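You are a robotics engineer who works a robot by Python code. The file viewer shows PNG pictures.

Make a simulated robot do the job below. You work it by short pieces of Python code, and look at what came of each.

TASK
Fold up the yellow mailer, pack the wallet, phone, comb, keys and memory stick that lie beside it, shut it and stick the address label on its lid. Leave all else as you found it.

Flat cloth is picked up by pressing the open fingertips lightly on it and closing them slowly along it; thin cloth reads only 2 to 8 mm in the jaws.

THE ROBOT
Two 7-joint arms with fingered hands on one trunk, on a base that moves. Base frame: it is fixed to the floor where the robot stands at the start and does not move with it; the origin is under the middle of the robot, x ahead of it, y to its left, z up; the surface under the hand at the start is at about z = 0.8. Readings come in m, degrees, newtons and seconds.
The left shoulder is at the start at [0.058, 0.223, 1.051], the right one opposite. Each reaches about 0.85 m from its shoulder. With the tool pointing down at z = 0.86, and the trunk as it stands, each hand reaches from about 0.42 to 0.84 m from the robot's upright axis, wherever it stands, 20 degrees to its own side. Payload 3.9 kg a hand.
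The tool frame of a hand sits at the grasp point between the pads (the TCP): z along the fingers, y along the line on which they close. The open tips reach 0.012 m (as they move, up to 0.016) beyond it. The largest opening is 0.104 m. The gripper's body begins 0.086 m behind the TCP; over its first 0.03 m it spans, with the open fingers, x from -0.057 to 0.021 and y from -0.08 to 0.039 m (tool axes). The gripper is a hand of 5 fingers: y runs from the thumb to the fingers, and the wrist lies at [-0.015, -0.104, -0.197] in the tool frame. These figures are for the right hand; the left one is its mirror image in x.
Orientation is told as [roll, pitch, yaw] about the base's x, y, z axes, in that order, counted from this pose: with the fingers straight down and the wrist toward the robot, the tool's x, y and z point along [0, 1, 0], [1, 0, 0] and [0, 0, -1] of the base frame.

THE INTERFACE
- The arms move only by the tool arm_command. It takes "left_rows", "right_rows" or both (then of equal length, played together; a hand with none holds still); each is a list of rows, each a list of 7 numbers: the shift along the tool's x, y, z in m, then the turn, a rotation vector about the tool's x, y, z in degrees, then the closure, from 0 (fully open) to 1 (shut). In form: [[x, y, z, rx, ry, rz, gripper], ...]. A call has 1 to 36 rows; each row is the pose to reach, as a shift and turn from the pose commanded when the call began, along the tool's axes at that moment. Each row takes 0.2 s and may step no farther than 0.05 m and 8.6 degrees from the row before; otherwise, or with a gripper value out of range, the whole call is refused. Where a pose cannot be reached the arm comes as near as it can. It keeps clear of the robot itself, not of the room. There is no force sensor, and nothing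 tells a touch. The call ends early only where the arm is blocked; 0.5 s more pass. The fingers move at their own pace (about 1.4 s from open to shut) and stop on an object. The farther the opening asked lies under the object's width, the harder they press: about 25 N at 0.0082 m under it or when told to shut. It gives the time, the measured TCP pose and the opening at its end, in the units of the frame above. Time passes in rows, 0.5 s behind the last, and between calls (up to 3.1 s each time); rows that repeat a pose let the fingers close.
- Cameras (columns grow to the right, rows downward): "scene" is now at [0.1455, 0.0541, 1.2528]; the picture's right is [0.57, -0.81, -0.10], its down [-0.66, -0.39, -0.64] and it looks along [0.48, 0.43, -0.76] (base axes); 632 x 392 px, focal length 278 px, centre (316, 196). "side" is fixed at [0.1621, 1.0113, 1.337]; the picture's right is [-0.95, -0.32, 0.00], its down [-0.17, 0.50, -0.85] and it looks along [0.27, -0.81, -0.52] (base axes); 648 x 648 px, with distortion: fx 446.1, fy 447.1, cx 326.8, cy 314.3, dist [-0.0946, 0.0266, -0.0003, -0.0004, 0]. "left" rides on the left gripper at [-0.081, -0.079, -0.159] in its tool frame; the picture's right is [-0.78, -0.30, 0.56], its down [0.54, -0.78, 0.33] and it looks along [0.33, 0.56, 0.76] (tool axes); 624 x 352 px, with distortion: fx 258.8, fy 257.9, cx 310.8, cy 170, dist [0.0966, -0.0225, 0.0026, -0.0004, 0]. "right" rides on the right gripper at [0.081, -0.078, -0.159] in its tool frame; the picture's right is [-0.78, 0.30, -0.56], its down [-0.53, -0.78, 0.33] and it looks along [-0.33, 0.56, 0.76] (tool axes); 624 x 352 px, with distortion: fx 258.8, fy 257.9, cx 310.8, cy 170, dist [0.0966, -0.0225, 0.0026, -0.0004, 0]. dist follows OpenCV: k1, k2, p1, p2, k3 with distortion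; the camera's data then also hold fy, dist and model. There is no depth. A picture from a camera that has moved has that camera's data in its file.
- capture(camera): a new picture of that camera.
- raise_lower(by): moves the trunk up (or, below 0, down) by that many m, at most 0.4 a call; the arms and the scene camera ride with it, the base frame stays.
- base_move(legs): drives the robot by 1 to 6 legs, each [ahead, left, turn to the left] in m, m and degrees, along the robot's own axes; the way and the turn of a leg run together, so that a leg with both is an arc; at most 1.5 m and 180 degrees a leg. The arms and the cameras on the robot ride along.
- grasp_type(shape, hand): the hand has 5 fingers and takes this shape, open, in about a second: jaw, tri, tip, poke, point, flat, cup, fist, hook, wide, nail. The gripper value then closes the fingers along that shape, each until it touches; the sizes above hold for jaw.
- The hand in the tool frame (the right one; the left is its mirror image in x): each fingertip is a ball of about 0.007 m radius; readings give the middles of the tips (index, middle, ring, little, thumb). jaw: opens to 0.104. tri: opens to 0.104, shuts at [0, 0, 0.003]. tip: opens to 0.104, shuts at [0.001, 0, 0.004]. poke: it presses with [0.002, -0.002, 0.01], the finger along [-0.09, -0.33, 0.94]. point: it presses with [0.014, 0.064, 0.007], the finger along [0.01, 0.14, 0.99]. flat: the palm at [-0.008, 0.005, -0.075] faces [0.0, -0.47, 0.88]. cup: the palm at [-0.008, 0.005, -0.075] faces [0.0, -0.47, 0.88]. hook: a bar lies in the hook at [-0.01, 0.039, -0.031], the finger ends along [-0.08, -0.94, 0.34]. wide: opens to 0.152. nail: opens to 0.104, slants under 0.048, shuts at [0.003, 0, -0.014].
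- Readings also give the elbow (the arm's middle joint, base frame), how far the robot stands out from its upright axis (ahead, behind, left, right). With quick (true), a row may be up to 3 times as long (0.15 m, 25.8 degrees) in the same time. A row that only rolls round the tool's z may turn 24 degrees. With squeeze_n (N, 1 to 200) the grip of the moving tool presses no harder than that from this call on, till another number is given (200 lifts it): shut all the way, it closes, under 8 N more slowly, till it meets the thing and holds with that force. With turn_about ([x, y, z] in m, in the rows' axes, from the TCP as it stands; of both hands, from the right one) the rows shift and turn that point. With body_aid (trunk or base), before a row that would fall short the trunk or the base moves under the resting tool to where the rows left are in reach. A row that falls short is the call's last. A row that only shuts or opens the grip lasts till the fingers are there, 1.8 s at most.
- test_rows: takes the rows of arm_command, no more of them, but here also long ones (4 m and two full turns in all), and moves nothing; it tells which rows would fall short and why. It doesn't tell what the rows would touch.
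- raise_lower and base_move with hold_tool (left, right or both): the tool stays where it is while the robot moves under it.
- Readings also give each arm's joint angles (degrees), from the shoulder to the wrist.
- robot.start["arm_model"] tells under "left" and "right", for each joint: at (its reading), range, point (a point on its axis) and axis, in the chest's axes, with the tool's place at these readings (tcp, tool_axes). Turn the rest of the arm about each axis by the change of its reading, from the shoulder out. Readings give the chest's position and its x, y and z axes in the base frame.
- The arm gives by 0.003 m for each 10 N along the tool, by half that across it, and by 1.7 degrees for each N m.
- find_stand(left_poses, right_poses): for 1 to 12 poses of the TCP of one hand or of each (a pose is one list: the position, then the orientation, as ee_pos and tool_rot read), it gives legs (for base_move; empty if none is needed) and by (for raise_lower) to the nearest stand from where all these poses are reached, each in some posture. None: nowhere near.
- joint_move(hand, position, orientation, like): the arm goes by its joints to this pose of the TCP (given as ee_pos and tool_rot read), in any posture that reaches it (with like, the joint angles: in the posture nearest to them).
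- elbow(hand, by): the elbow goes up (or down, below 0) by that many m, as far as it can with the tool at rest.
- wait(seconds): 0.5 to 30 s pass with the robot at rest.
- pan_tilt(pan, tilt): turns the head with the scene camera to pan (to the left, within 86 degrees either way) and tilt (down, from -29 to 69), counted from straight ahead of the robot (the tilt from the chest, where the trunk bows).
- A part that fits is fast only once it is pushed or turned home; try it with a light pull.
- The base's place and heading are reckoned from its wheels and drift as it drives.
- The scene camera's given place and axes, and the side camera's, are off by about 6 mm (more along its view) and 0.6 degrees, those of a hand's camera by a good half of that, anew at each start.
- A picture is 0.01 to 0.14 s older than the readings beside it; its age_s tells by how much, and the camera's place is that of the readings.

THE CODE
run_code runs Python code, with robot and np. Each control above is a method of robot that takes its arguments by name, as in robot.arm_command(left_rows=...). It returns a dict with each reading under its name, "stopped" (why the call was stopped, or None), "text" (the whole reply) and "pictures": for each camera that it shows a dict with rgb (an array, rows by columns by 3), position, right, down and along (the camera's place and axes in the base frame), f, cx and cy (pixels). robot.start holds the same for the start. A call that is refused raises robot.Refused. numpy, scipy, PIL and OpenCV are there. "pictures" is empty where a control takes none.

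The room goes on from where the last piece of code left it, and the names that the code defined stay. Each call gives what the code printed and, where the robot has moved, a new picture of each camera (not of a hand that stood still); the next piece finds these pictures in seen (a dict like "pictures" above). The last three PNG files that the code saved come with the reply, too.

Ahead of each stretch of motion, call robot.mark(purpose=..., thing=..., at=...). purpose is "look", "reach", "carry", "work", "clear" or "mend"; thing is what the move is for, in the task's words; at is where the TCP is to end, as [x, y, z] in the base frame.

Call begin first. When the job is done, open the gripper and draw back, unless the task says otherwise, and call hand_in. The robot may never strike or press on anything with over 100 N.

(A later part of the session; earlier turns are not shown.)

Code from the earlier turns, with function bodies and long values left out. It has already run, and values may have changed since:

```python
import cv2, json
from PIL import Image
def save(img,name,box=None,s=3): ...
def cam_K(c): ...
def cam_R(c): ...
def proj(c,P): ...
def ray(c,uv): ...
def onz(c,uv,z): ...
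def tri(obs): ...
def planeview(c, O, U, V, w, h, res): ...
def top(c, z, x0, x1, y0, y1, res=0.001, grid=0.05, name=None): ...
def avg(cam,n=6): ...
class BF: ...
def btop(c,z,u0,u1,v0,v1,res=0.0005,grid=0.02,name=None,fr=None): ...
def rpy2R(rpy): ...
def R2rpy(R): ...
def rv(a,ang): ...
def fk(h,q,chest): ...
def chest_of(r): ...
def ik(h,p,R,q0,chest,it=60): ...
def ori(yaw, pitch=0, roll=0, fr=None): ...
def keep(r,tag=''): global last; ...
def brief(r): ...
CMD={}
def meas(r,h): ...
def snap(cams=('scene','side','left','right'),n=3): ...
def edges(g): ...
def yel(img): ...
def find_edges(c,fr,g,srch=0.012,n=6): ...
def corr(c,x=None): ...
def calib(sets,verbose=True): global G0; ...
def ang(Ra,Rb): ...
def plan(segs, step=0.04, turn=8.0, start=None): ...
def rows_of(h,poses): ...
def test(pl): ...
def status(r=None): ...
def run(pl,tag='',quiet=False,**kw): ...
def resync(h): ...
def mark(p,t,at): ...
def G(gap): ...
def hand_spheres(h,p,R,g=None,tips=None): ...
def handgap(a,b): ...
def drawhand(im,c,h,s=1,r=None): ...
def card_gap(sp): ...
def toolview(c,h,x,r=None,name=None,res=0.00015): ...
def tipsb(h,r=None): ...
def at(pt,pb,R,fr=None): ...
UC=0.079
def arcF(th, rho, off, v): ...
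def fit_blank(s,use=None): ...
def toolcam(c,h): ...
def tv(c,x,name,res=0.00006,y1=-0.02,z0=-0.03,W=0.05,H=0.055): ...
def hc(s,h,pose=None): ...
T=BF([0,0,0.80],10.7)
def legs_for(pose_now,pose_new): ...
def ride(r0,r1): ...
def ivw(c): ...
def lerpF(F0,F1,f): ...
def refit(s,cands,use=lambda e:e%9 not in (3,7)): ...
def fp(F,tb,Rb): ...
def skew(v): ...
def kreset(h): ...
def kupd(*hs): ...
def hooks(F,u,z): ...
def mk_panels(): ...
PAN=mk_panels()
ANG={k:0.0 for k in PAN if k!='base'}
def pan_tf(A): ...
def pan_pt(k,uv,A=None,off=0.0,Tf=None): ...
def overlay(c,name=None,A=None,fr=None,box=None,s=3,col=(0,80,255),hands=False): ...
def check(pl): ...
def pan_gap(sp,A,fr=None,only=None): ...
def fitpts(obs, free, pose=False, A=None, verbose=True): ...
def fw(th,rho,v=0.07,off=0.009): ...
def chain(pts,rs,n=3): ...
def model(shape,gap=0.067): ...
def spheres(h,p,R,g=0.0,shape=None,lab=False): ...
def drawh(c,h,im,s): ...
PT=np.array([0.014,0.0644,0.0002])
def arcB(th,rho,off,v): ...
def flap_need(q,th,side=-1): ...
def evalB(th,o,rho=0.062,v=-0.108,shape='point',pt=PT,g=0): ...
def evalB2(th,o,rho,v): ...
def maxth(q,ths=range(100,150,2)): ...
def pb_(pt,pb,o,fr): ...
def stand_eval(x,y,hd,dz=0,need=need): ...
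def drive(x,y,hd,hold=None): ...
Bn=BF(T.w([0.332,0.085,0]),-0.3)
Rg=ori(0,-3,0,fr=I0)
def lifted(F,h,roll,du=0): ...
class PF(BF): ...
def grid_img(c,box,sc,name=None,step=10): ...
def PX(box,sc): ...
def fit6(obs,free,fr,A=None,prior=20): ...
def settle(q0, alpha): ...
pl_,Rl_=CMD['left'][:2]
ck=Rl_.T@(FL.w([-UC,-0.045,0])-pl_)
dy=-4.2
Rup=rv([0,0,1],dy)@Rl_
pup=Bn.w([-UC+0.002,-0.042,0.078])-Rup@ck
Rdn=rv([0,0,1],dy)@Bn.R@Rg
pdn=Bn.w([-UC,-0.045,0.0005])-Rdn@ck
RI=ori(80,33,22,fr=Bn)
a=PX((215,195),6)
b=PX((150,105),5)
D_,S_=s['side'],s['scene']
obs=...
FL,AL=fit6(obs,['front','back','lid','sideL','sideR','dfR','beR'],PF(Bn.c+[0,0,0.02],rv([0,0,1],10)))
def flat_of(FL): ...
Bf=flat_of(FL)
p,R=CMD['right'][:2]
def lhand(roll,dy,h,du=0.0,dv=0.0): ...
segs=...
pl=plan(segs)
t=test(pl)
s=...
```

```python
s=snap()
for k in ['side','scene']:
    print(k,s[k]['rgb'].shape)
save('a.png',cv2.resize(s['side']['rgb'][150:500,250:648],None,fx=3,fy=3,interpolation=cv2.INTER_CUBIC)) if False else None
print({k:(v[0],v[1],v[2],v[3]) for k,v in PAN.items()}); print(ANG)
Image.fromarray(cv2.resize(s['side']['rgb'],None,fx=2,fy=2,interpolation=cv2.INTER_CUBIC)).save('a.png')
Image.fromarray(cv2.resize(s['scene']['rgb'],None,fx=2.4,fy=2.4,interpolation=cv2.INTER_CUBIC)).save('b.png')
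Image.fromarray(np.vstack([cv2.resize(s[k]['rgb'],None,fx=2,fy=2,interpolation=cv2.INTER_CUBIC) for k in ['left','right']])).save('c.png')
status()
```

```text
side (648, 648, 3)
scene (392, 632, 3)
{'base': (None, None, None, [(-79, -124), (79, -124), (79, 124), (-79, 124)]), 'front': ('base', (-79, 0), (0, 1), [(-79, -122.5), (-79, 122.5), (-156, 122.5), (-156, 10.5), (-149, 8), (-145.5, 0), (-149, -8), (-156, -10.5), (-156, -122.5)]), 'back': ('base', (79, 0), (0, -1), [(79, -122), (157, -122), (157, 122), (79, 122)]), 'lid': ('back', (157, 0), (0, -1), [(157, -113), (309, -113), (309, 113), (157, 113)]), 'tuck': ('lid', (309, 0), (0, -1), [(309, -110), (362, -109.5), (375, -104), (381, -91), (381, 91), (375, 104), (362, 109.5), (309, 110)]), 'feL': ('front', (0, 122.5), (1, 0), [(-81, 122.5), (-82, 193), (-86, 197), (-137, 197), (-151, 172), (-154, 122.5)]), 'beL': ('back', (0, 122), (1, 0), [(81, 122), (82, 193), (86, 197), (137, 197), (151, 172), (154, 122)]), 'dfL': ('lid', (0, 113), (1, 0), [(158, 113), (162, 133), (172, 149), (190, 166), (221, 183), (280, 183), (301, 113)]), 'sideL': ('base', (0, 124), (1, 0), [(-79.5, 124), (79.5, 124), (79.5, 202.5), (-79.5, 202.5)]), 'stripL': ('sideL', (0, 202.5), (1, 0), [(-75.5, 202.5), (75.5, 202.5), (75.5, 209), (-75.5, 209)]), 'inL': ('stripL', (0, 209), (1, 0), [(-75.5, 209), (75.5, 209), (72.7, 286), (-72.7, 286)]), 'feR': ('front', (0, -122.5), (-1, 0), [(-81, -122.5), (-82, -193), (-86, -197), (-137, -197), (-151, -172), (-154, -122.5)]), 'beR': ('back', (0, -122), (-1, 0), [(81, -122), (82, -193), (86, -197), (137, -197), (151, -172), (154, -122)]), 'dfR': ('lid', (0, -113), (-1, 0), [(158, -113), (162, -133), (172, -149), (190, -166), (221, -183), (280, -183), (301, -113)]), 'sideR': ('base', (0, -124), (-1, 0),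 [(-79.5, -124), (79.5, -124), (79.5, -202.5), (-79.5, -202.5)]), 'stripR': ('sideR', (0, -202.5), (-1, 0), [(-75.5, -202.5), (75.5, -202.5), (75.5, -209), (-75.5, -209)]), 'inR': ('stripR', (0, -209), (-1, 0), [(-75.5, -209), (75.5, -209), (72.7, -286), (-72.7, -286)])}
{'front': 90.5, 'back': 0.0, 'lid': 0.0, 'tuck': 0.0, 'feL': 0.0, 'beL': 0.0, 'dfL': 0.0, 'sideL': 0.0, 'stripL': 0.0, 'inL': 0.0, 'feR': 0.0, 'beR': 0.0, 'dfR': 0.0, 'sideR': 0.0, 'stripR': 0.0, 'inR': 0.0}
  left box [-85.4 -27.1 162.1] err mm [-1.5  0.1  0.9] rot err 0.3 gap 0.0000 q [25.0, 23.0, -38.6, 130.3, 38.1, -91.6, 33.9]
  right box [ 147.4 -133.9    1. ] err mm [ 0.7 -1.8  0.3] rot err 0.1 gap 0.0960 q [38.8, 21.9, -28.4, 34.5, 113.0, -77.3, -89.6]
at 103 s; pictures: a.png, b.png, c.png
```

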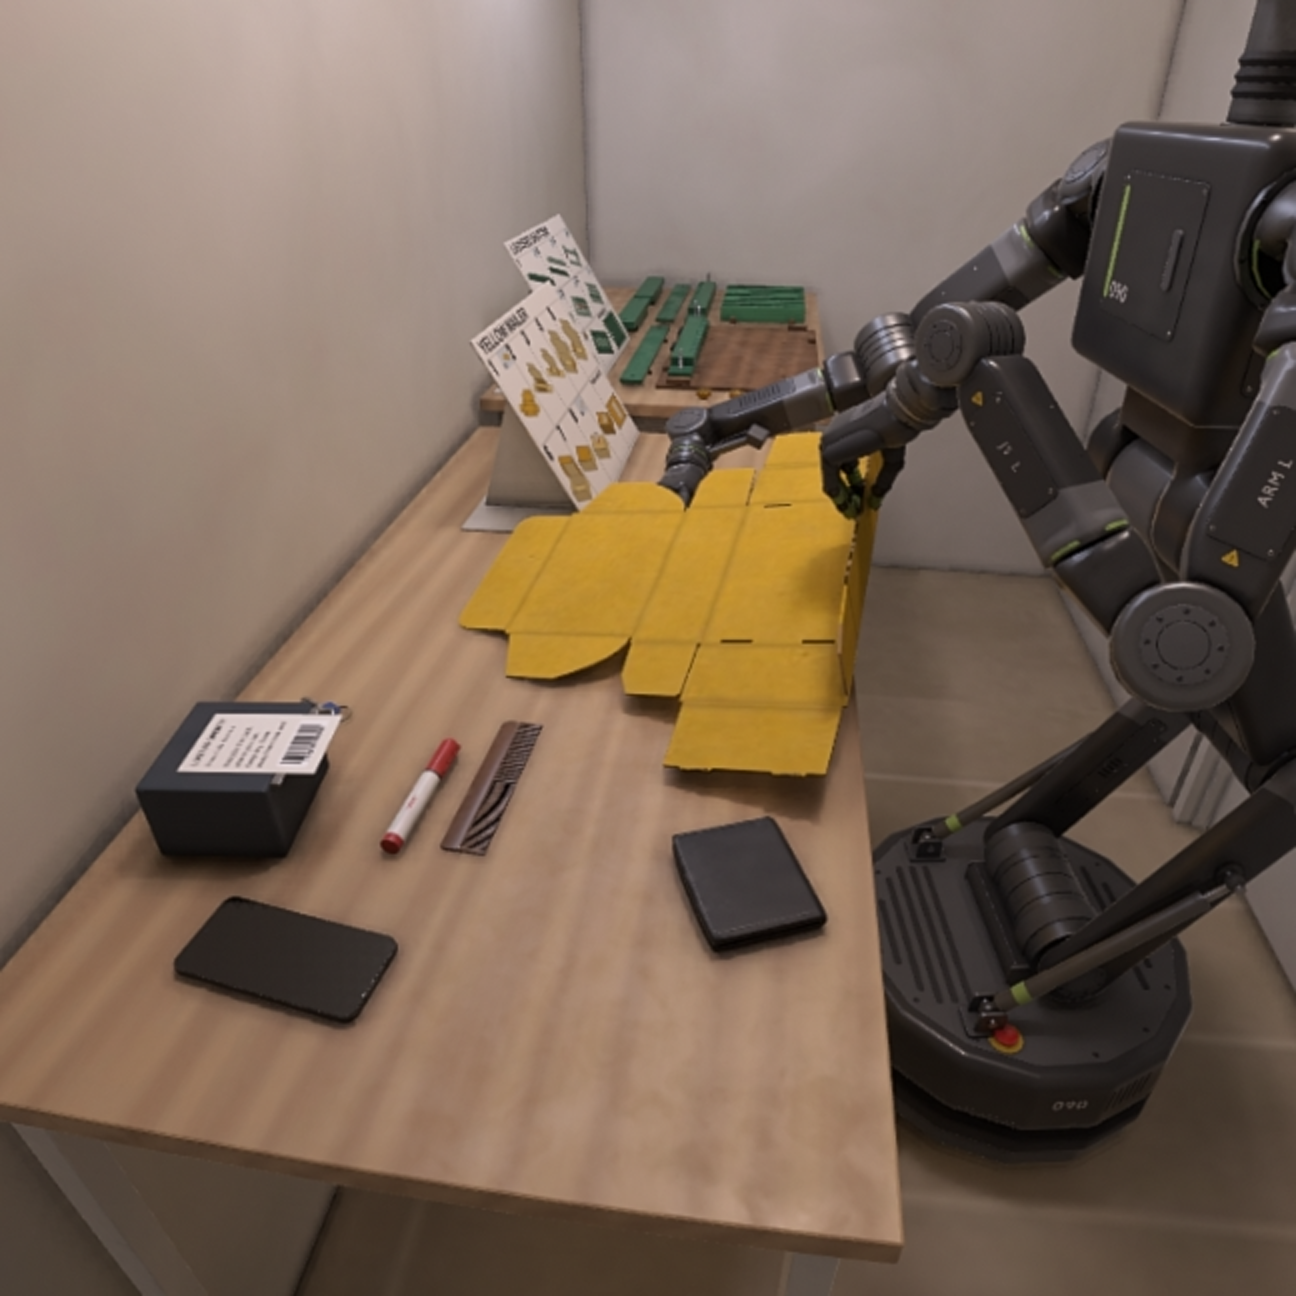

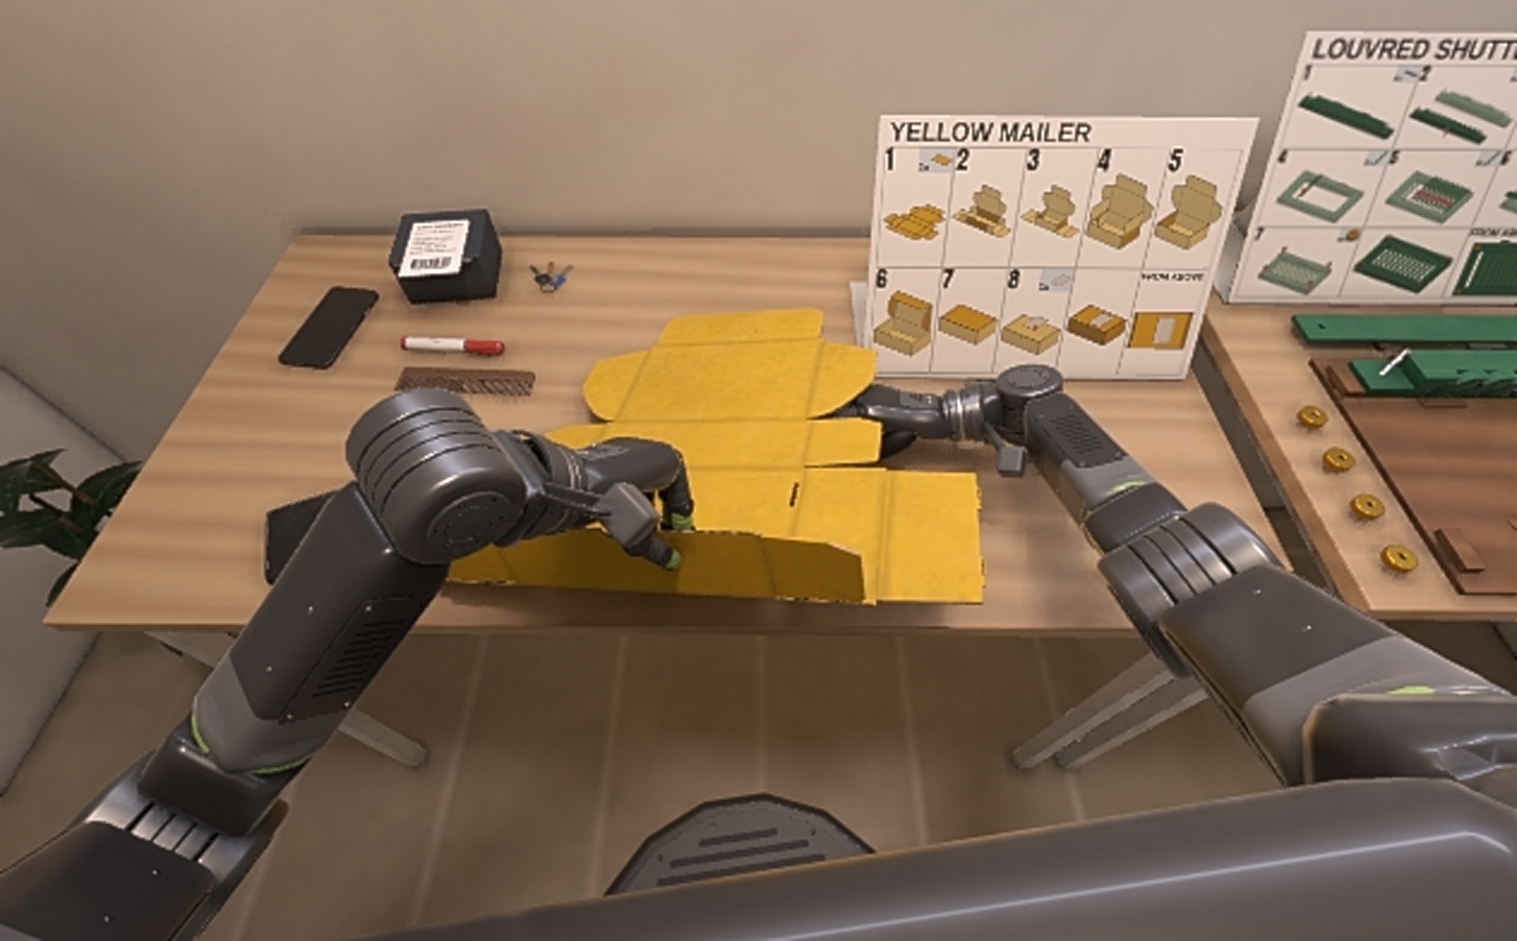

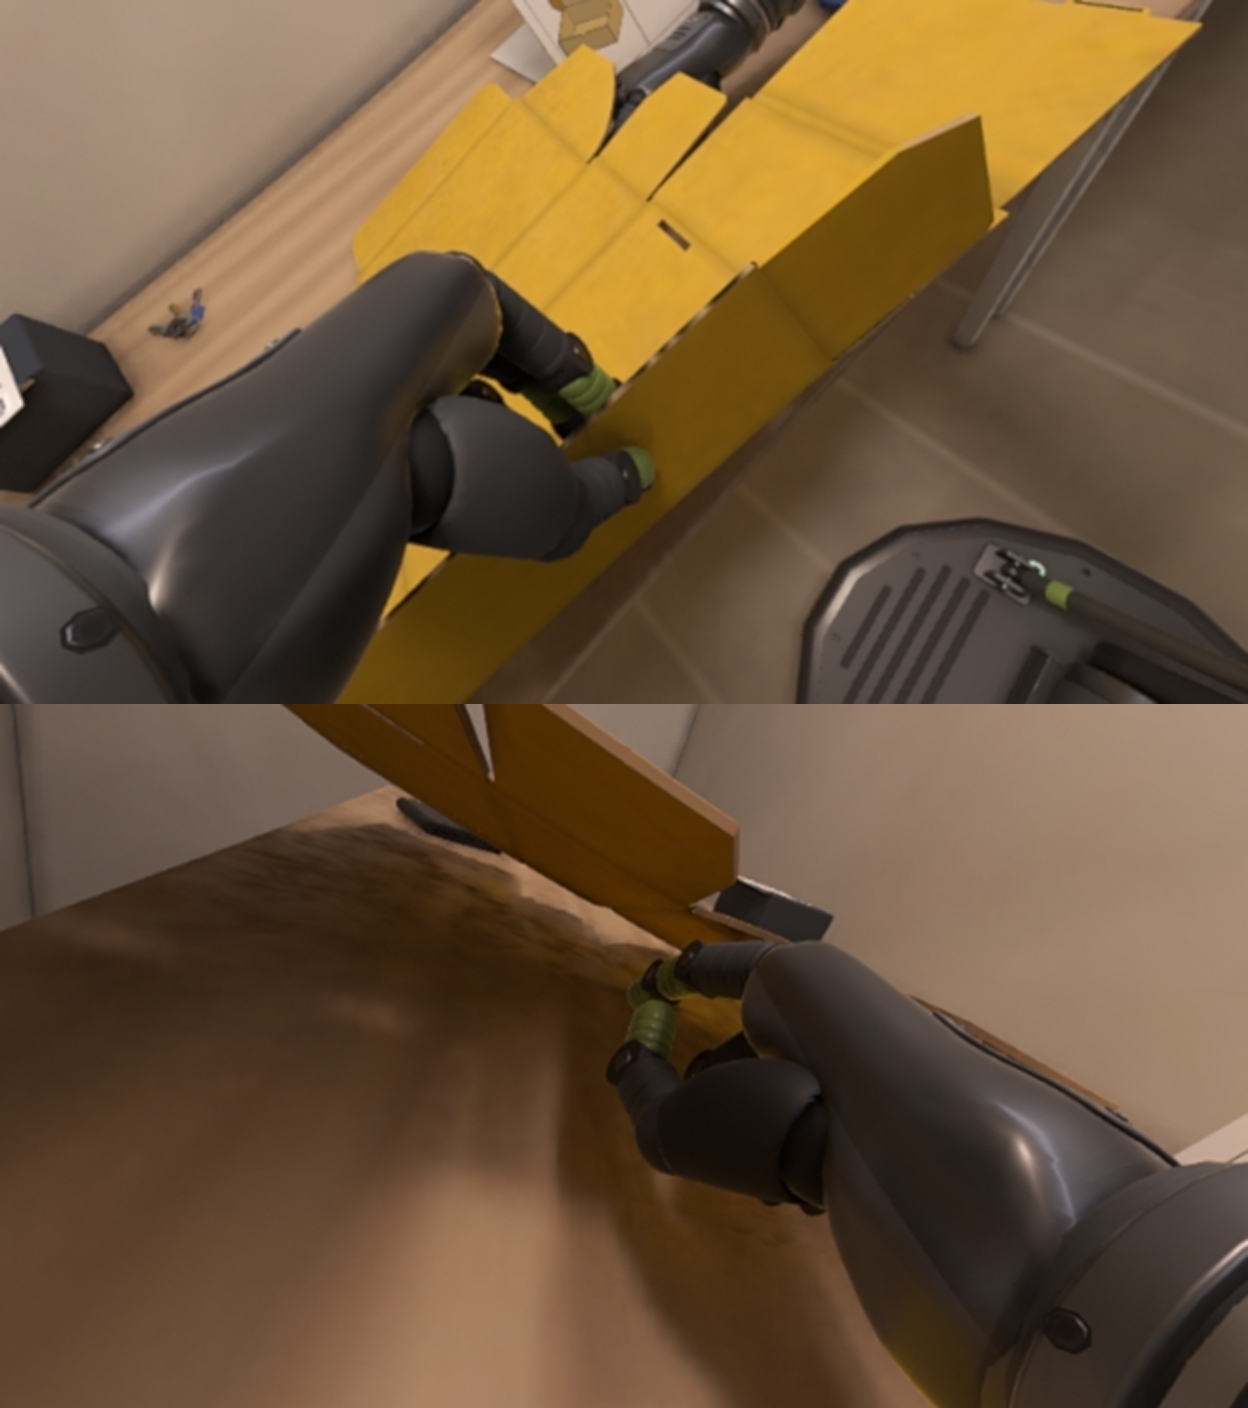

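```python
p2=PX((0,0),2);p24=PX((0,0),2.4)
sd,sc_,lf,rt=s['side'],s['scene'],s['left'],s['right']
obs=[(sd,'inL',(72.7,286),p2(665,767)),(sd,'inL',(-72.7,286),p2(826,773)),(sd,'dfL',(280,183),p2(507,676)),(sd,'beL',(137,197),p2(625,694)),(sd,'inR',(72.7,-286),p2(777,434)),
(sc_,'inR',(72.7,-286),p24(976,473)),(sc_,'inR',(-72.7,-286),p24(981,602)),(sc_,'dfR',(280,-183),p24(876,349)),(lf,'inR',(-72.7,-286),p2(1199,24)),(lf,'dfR',(280,-183),p2(583,46)),(lf,'beR',(137,-197),p2(678,72)),(lf,'feR',(-137,-197),p2(978,115)),(rt,'beR',(137,-197),p2(738,826-704))]
FL,AL=fit6(obs,['beR','front','back'],PF(Bn.c+[0,0,0.08],Bn.R))
F0=flat_of(FL);print(T.b(F0.c),F0.yaw,Bn.yaw,T.b(Bn.c))
ims=[overlay(s['side'],None,AL,FL,(200,190,480,420),4),overlay(s['scene'],None,AL,FL,(160,110,440,270),4)]
Image.fromarray(np.vstack(ims)).save('a.png')
sp=spheres('right',*CMD['right']);print(pan_gap(sp,AL,FL))
print(np.round(F0.b(CMD['right'][0]+CMD['right'][1]@PT)*1000,1))
print(FL.b(CMD['left'][0])*1000, ck, Rg)
```

```text
T [326.3427  74.1586  81.4379] rpy [-12.7  11.    0.3] {'beR': 7.7, 'front': 90.4, 'back': 2.1} res 2.1 0.7
[0.3283 0.0773 0.    ] 2.8173604395979175 -0.3 [0.332 0.085 0.   ]
{'base': (80, 106), 'front': (232, 106), 'back': (10, 88), 'lid': (9, 88), 'tuck': (89, 73), 'feL': (313, 93), 'beL': (204, 93), 'dfL': (195, 93), 'sideL': (221, 93), 'stripL': (296, 93), 'inL': (302, 93), 'feR': (199, 39), 'beR': (12, 88), 'dfR': (0, 84), 'sideR': (79, 106), 'stripR': (89, 94), 'inR': (27, 39)}
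[ 150.8 -102.1   40. ]
[-79.2501 -41.9273  57.9937] [ 0.0023 -0.0018  0.058 ] [[ 0.      0.9986 -0.0523]
 [ 1.      0.      0.    ]
 [ 0.     -0.0523 -0.9986]]
at 103 s; pictures: a.png
```

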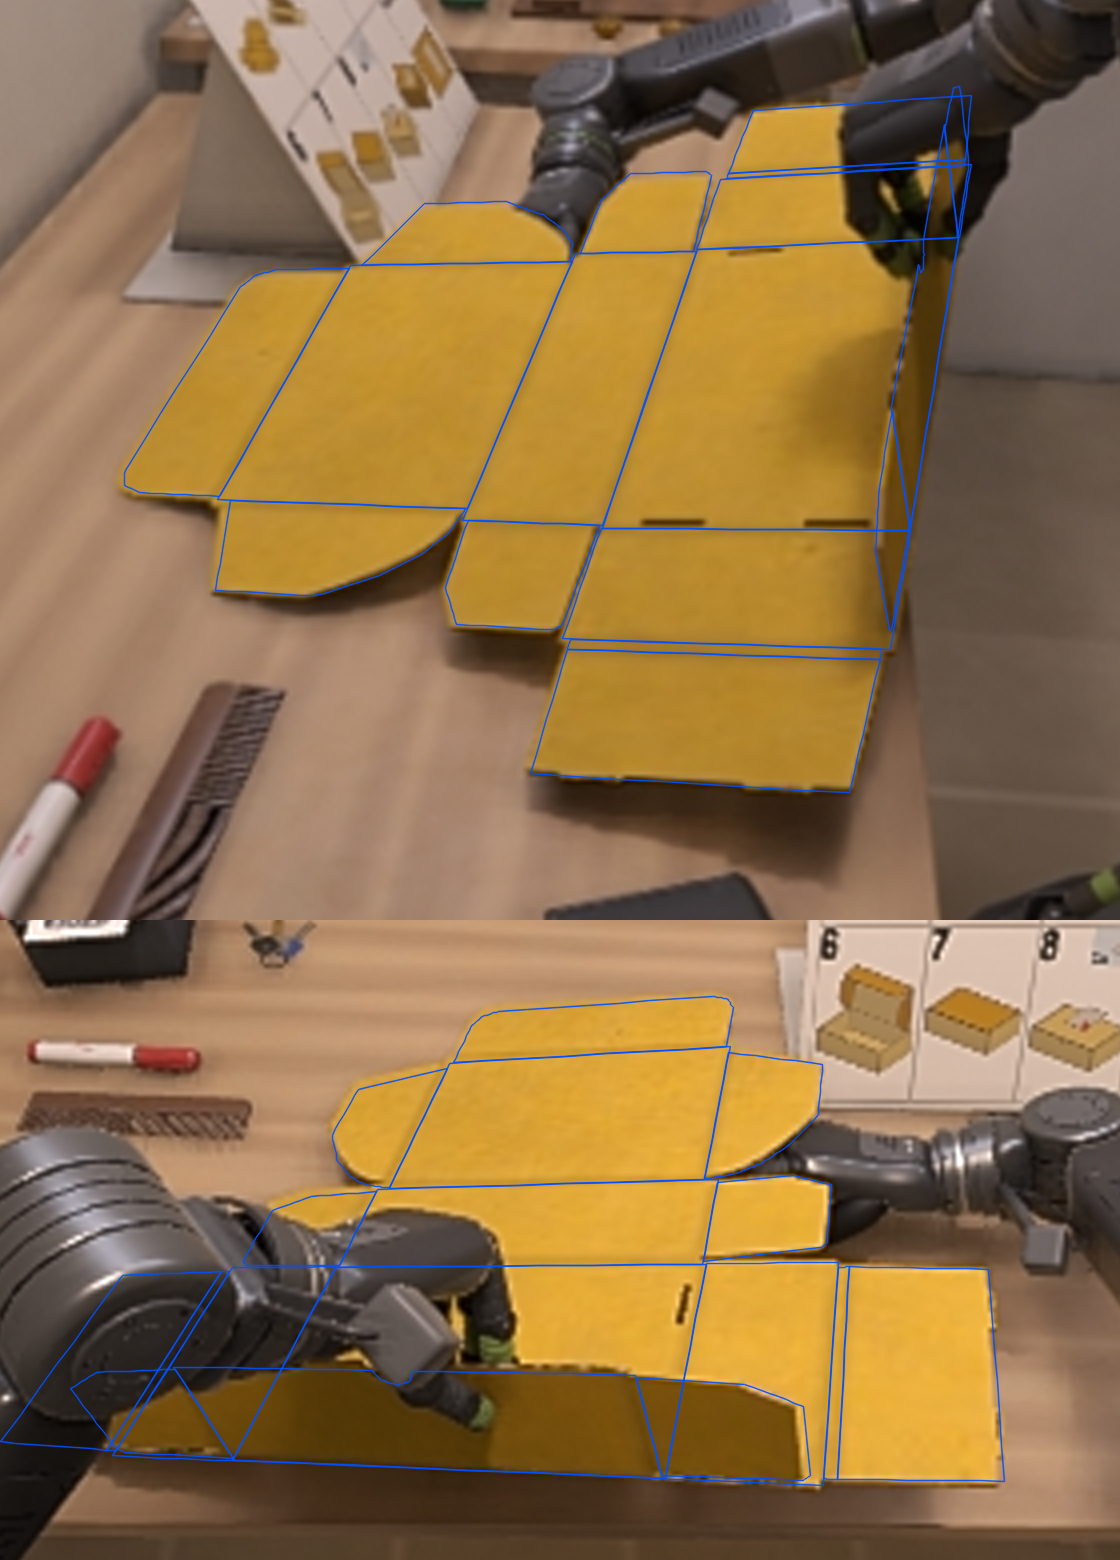

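```python
p1,R1=lhand(9,-12,0.055,0.002,-0.008);p2_,R2=lhand(4,-12,0.025,0.001,-0.006)
pl=plan([dict(left=(p1,R1,1.0),n=4),dict(left=(p2_,R2,1.0),n=3)])
t=test(pl);print('short' in t['text']);check(pl)
mark('carry','yellow mailer',p2_)
run(pl)
s=snap()
Image.fromarray(np.vstack([grid_img(s['side'],(200,190,480,420),4),grid_img(s['scene'],(160,110,440,270),4)])).save('a.png')
Image.fromarray(np.vstack([cv2.resize(s[k]['rgb'],None,fx=2,fy=2,interpolation=cv2.INTER_CUBIC) for k in ['left','right']])).save('c.png')
```

```text
TEST 7 every row is in reach
left fingertips at the last pose, as now bent (base frame): [[0.241, 0.09, 0.88], [0.242, 0.106, 0.88], [0.242, 0.124, 0.882], [0.248, 0.138, 0.893], [0.229, 0.098, 0.881]]
False
min hand gap 0.195 at row 6
t 104.8 rows 7
  left box [-89.9 -36.6  84.7] err mm [-1.8  0.5  1.9] rot err 0.5 gap 0.0000 q [19.8, 22.4, -51.3, 126.1, 17.3, -86.2, 32.3]
  right box [ 147.1 -134.     0.8] err mm [ 0.4 -1.8  0.1] rot err 0.2 gap 0.0960 q [38.7, 21.9, -28.3, 34.6, 113.0, -77.3, -89.7]
at 105 s; pictures: scene, left, side, a.png, c.png
```

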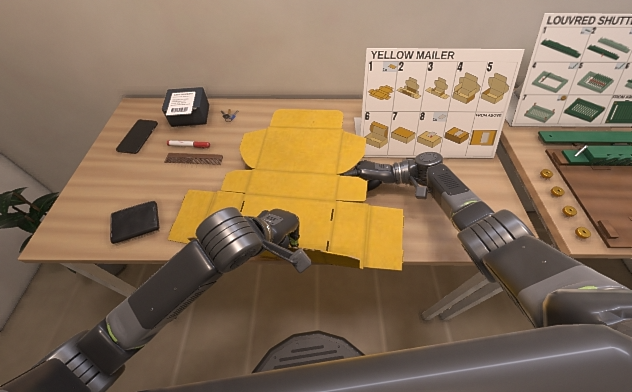

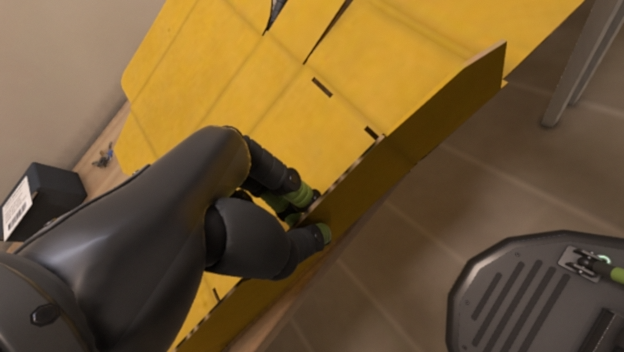

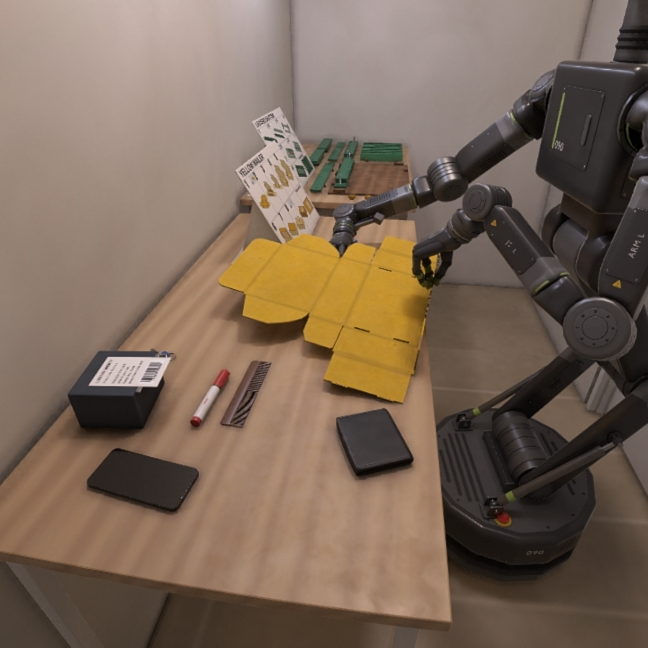

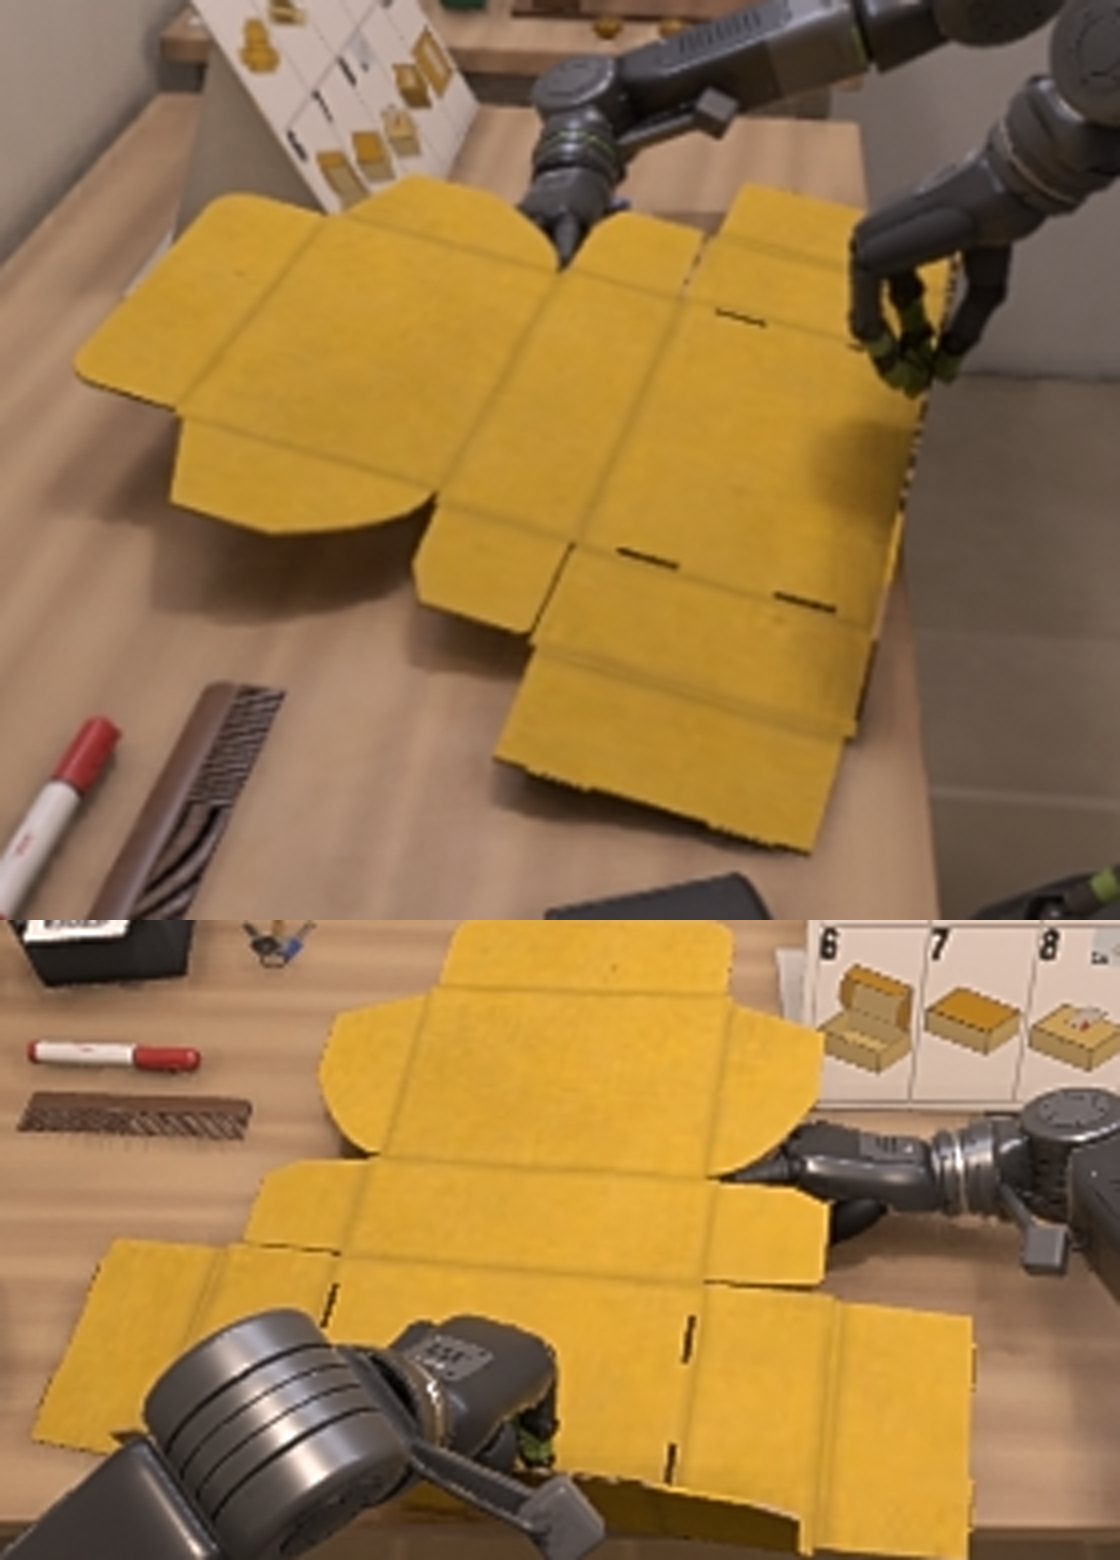

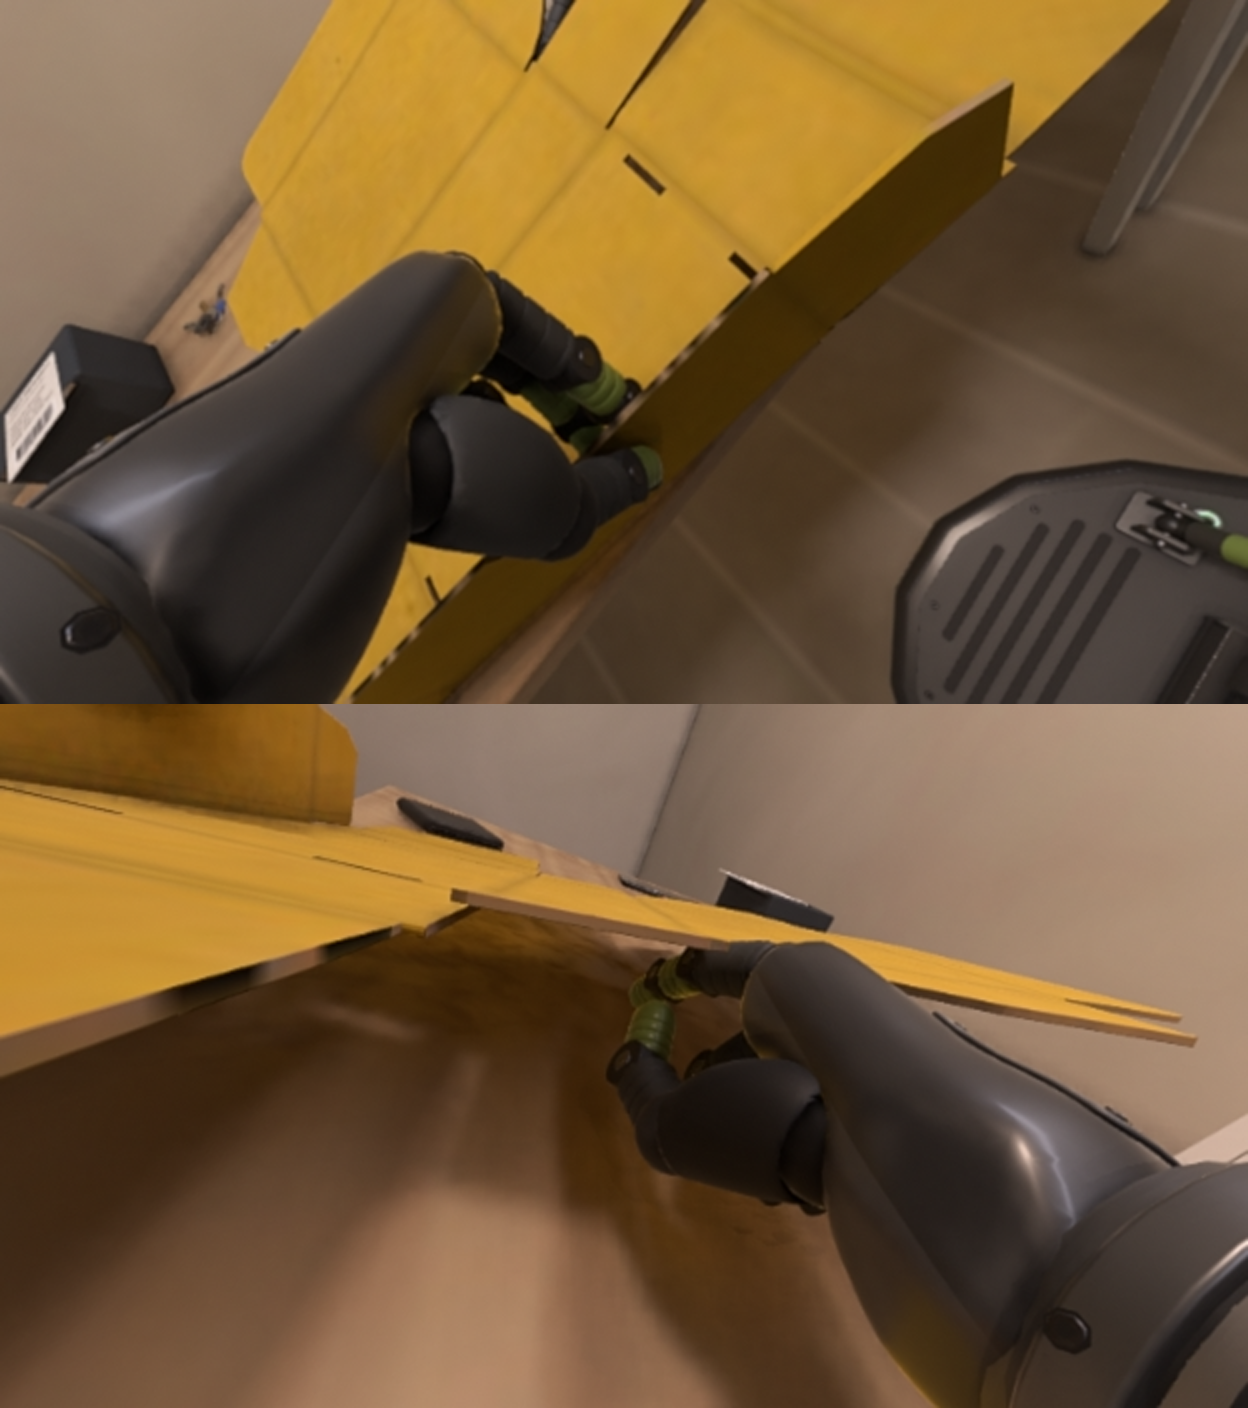

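```python
pS=PX((200,190),4);pC=lambda x,y:PX((160,110),4)(x,y-920)
sd,sc_,lf,rt=s['side'],s['scene'],s['left'],s['right']
obs=[(sd,'inL',(72.7,286),pS(495,757)),(sd,'inL',(-72.7,286),pS(810,853)),(sd,'dfL',(280,183),pS(171,502)),(sd,'beL',(137,197),pS(418,599)),(sd,'inR',(72.7,-286),pS(744,183)),(sd,'dfR',(280,-183),pS(404,175)),
(sc_,'inR',(72.7,-286),pC(971,1317)),(sc_,'inL',(72.7,286),pC(113,1239)),(sc_,'inL',(-72.7,286),pC(33,1440)),(sc_,'dfL',(280,183),pC(335,1015)),(sc_,'dfR',(280,-183),pC(822,1037)),(lf,'feR',(-137,-197),p2(1013,82)),(rt,'dfR',(280,-183),p2(1195,1040-704)),(rt,'beR',(84,-196),p2(452,893-704))]
FL,AL=fit6(obs,['beR','front','back','dfR'],PF(Bn.c+[0,0,0.04],Bn.R))
F0=flat_of(FL);print(T.b(F0.c),F0.yaw,Bn.yaw,T.b(Bn.c))
ims=[overlay(s['side'],None,AL,FL,(200,190,480,420),4),overlay(s['scene'],None,AL,FL,(160,110,440,270),4)]
Image.fromarray(np.vstack(ims)).save('a.png')
sp=spheres('right',*CMD['right']);print(pan_gap(sp,AL,FL))
print(np.round(FL.b(CMD['right'][0]+CMD['right'][1]@PT)*1000,1))
print(FL.b(CMD['left'][0])*1000, T.b(FL.w([[-0.079,-0.045,0],[-0.0727,0.286,0],[-0.0727,-0.286,0]]))*1000)
```

```text
T [335.7659  71.5116  35.6843] rpy [-5.9 -8.1  2.1] {'beR': 8.0, 'front': 91.8, 'back': -0.3, 'dfR': 7.3} res 2.7 1.05
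[0.3364 0.0703 0.    ] 1.2251278754270916 -0.3 [0.332 0.085 0.   ]
{'base': (60, 106), 'front': (210, 103), 'back': (-1, 88), 'lid': (3, 89), 'tuck': (103, 70), 'feL': (303, 93), 'beL': (209, 93), 'dfL': (200, 93), 'sideL': (220, 93), 'stripL': (296, 93), 'inL': (303, 93), 'feR': (198, 39), 'beR': (-2, 88), 'dfR': (-2, 87), 'sideR': (58, 105), 'stripR': (66, 97), 'inR': (36, 39)}
[143.1 -93.3 -25.6]
[-73.2064 -40.238   54.145 ] [[ 251.0685   39.1139   29.1466]
 [ 311.4426  362.9817   -3.4924]
 [ 217.767  -198.3138   54.44  ]]
at 105 s; pictures: a.png
```

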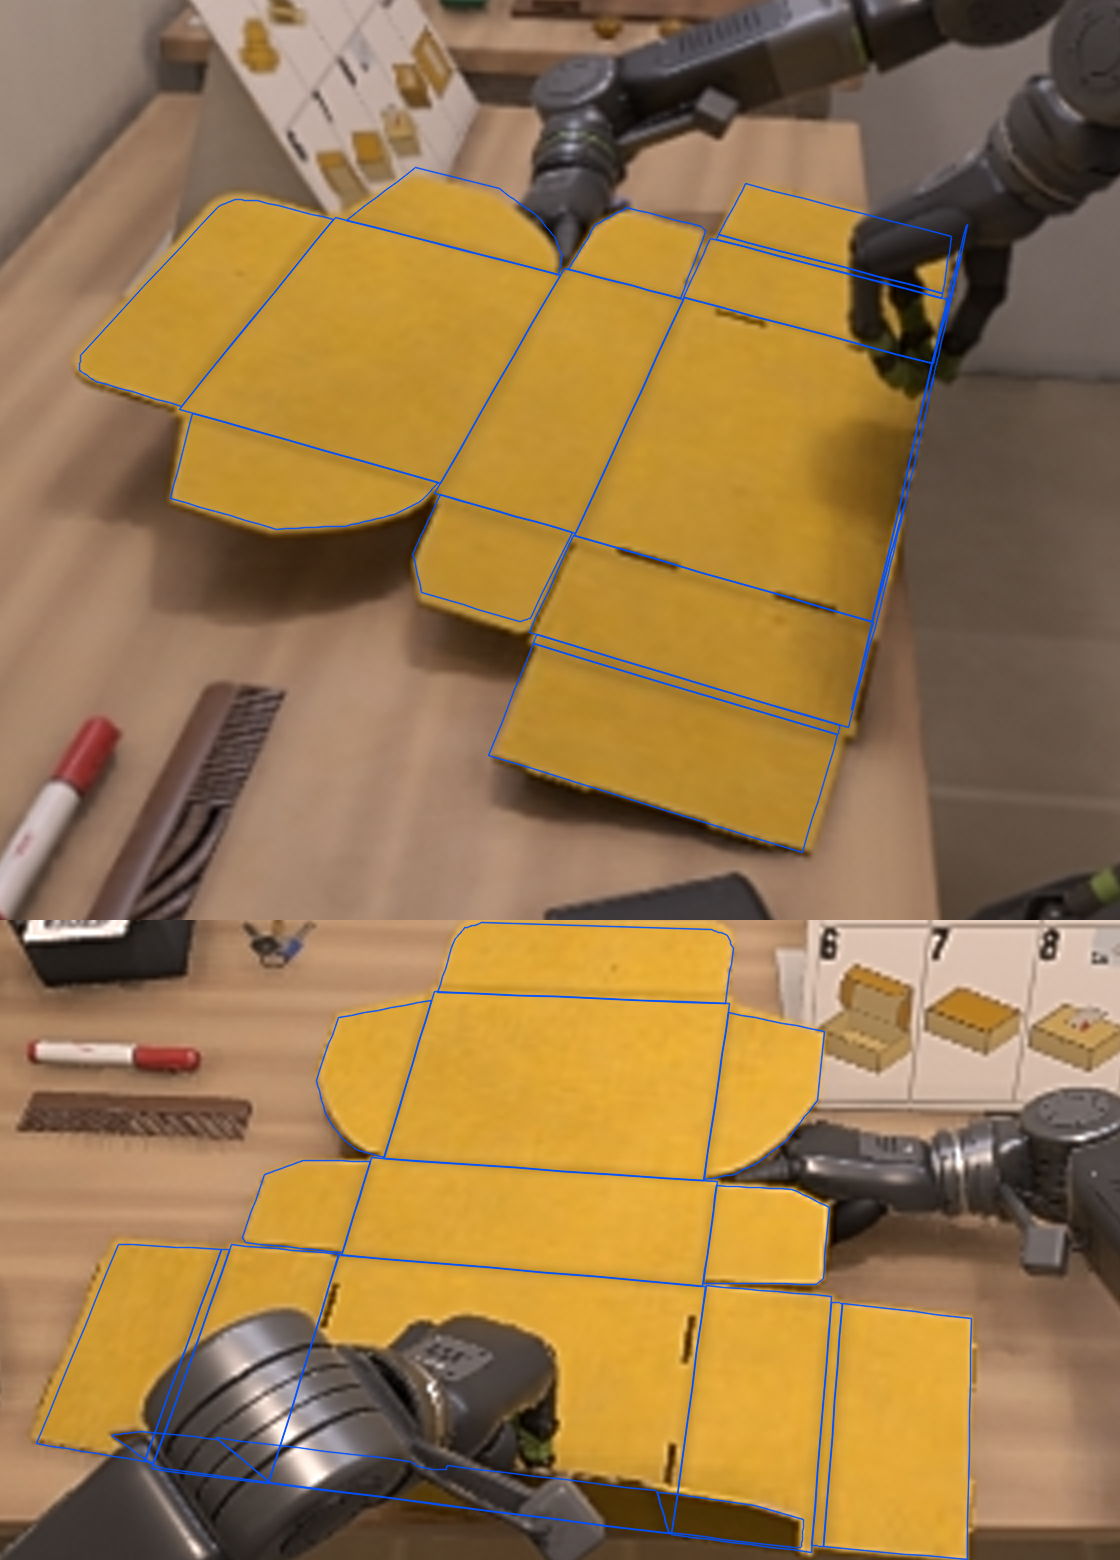

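```python
p2_,R2=lhand(-1,-12,0.002,0.006,-0.004)
R2=rv(Bn.R[:,1],-6)@R2
pl=plan([dict(left=(p2_,R2,1.0),n=4)])
t=test(pl);print('short' in t['text']);check(pl)
mark('carry','yellow mailer',p2_)
run(pl)
s=snap()
Image.fromarray(np.vstack([grid_img(s['side'],(200,190,480,420),4),grid_img(s['scene'],(160,90,440,280),4)])).save('a.png')
Image.fromarray(np.vstack([cv2.resize(s[k]['rgb'],None,fx=2,fy=2,interpolation=cv2.INTER_CUBIC) for k in ['left','right']])).save('c.png')
```

```text
TEST 4 every row is in reach
left fingertips at the last pose, as now bent (base frame): [[0.243, 0.083, 0.855], [0.245, 0.104, 0.857], [0.245, 0.12, 0.862], [0.25, 0.134, 0.875], [0.232, 0.092, 0.857]]
False
min hand gap 0.188 at row 3
t 106.8 rows 4
  left box [-84.9 -40.1  60.3] err mm [-0.8 -0.2  0.6] rot err 0.4 gap 0.0000 q [16.3, 22.7, -56.6, 125.0, 3.6, -80.1, 33.0]
  right box [ 147.3 -134.2    1. ] err mm [ 0.5 -2.   0.3] rot err 0.1 gap 0.0000 q [38.8, 21.9, -28.3, 34.4, 113.0, -77.3, -89.7]
at 107 s; pictures: scene, right, left, side, a.png, c.png
```

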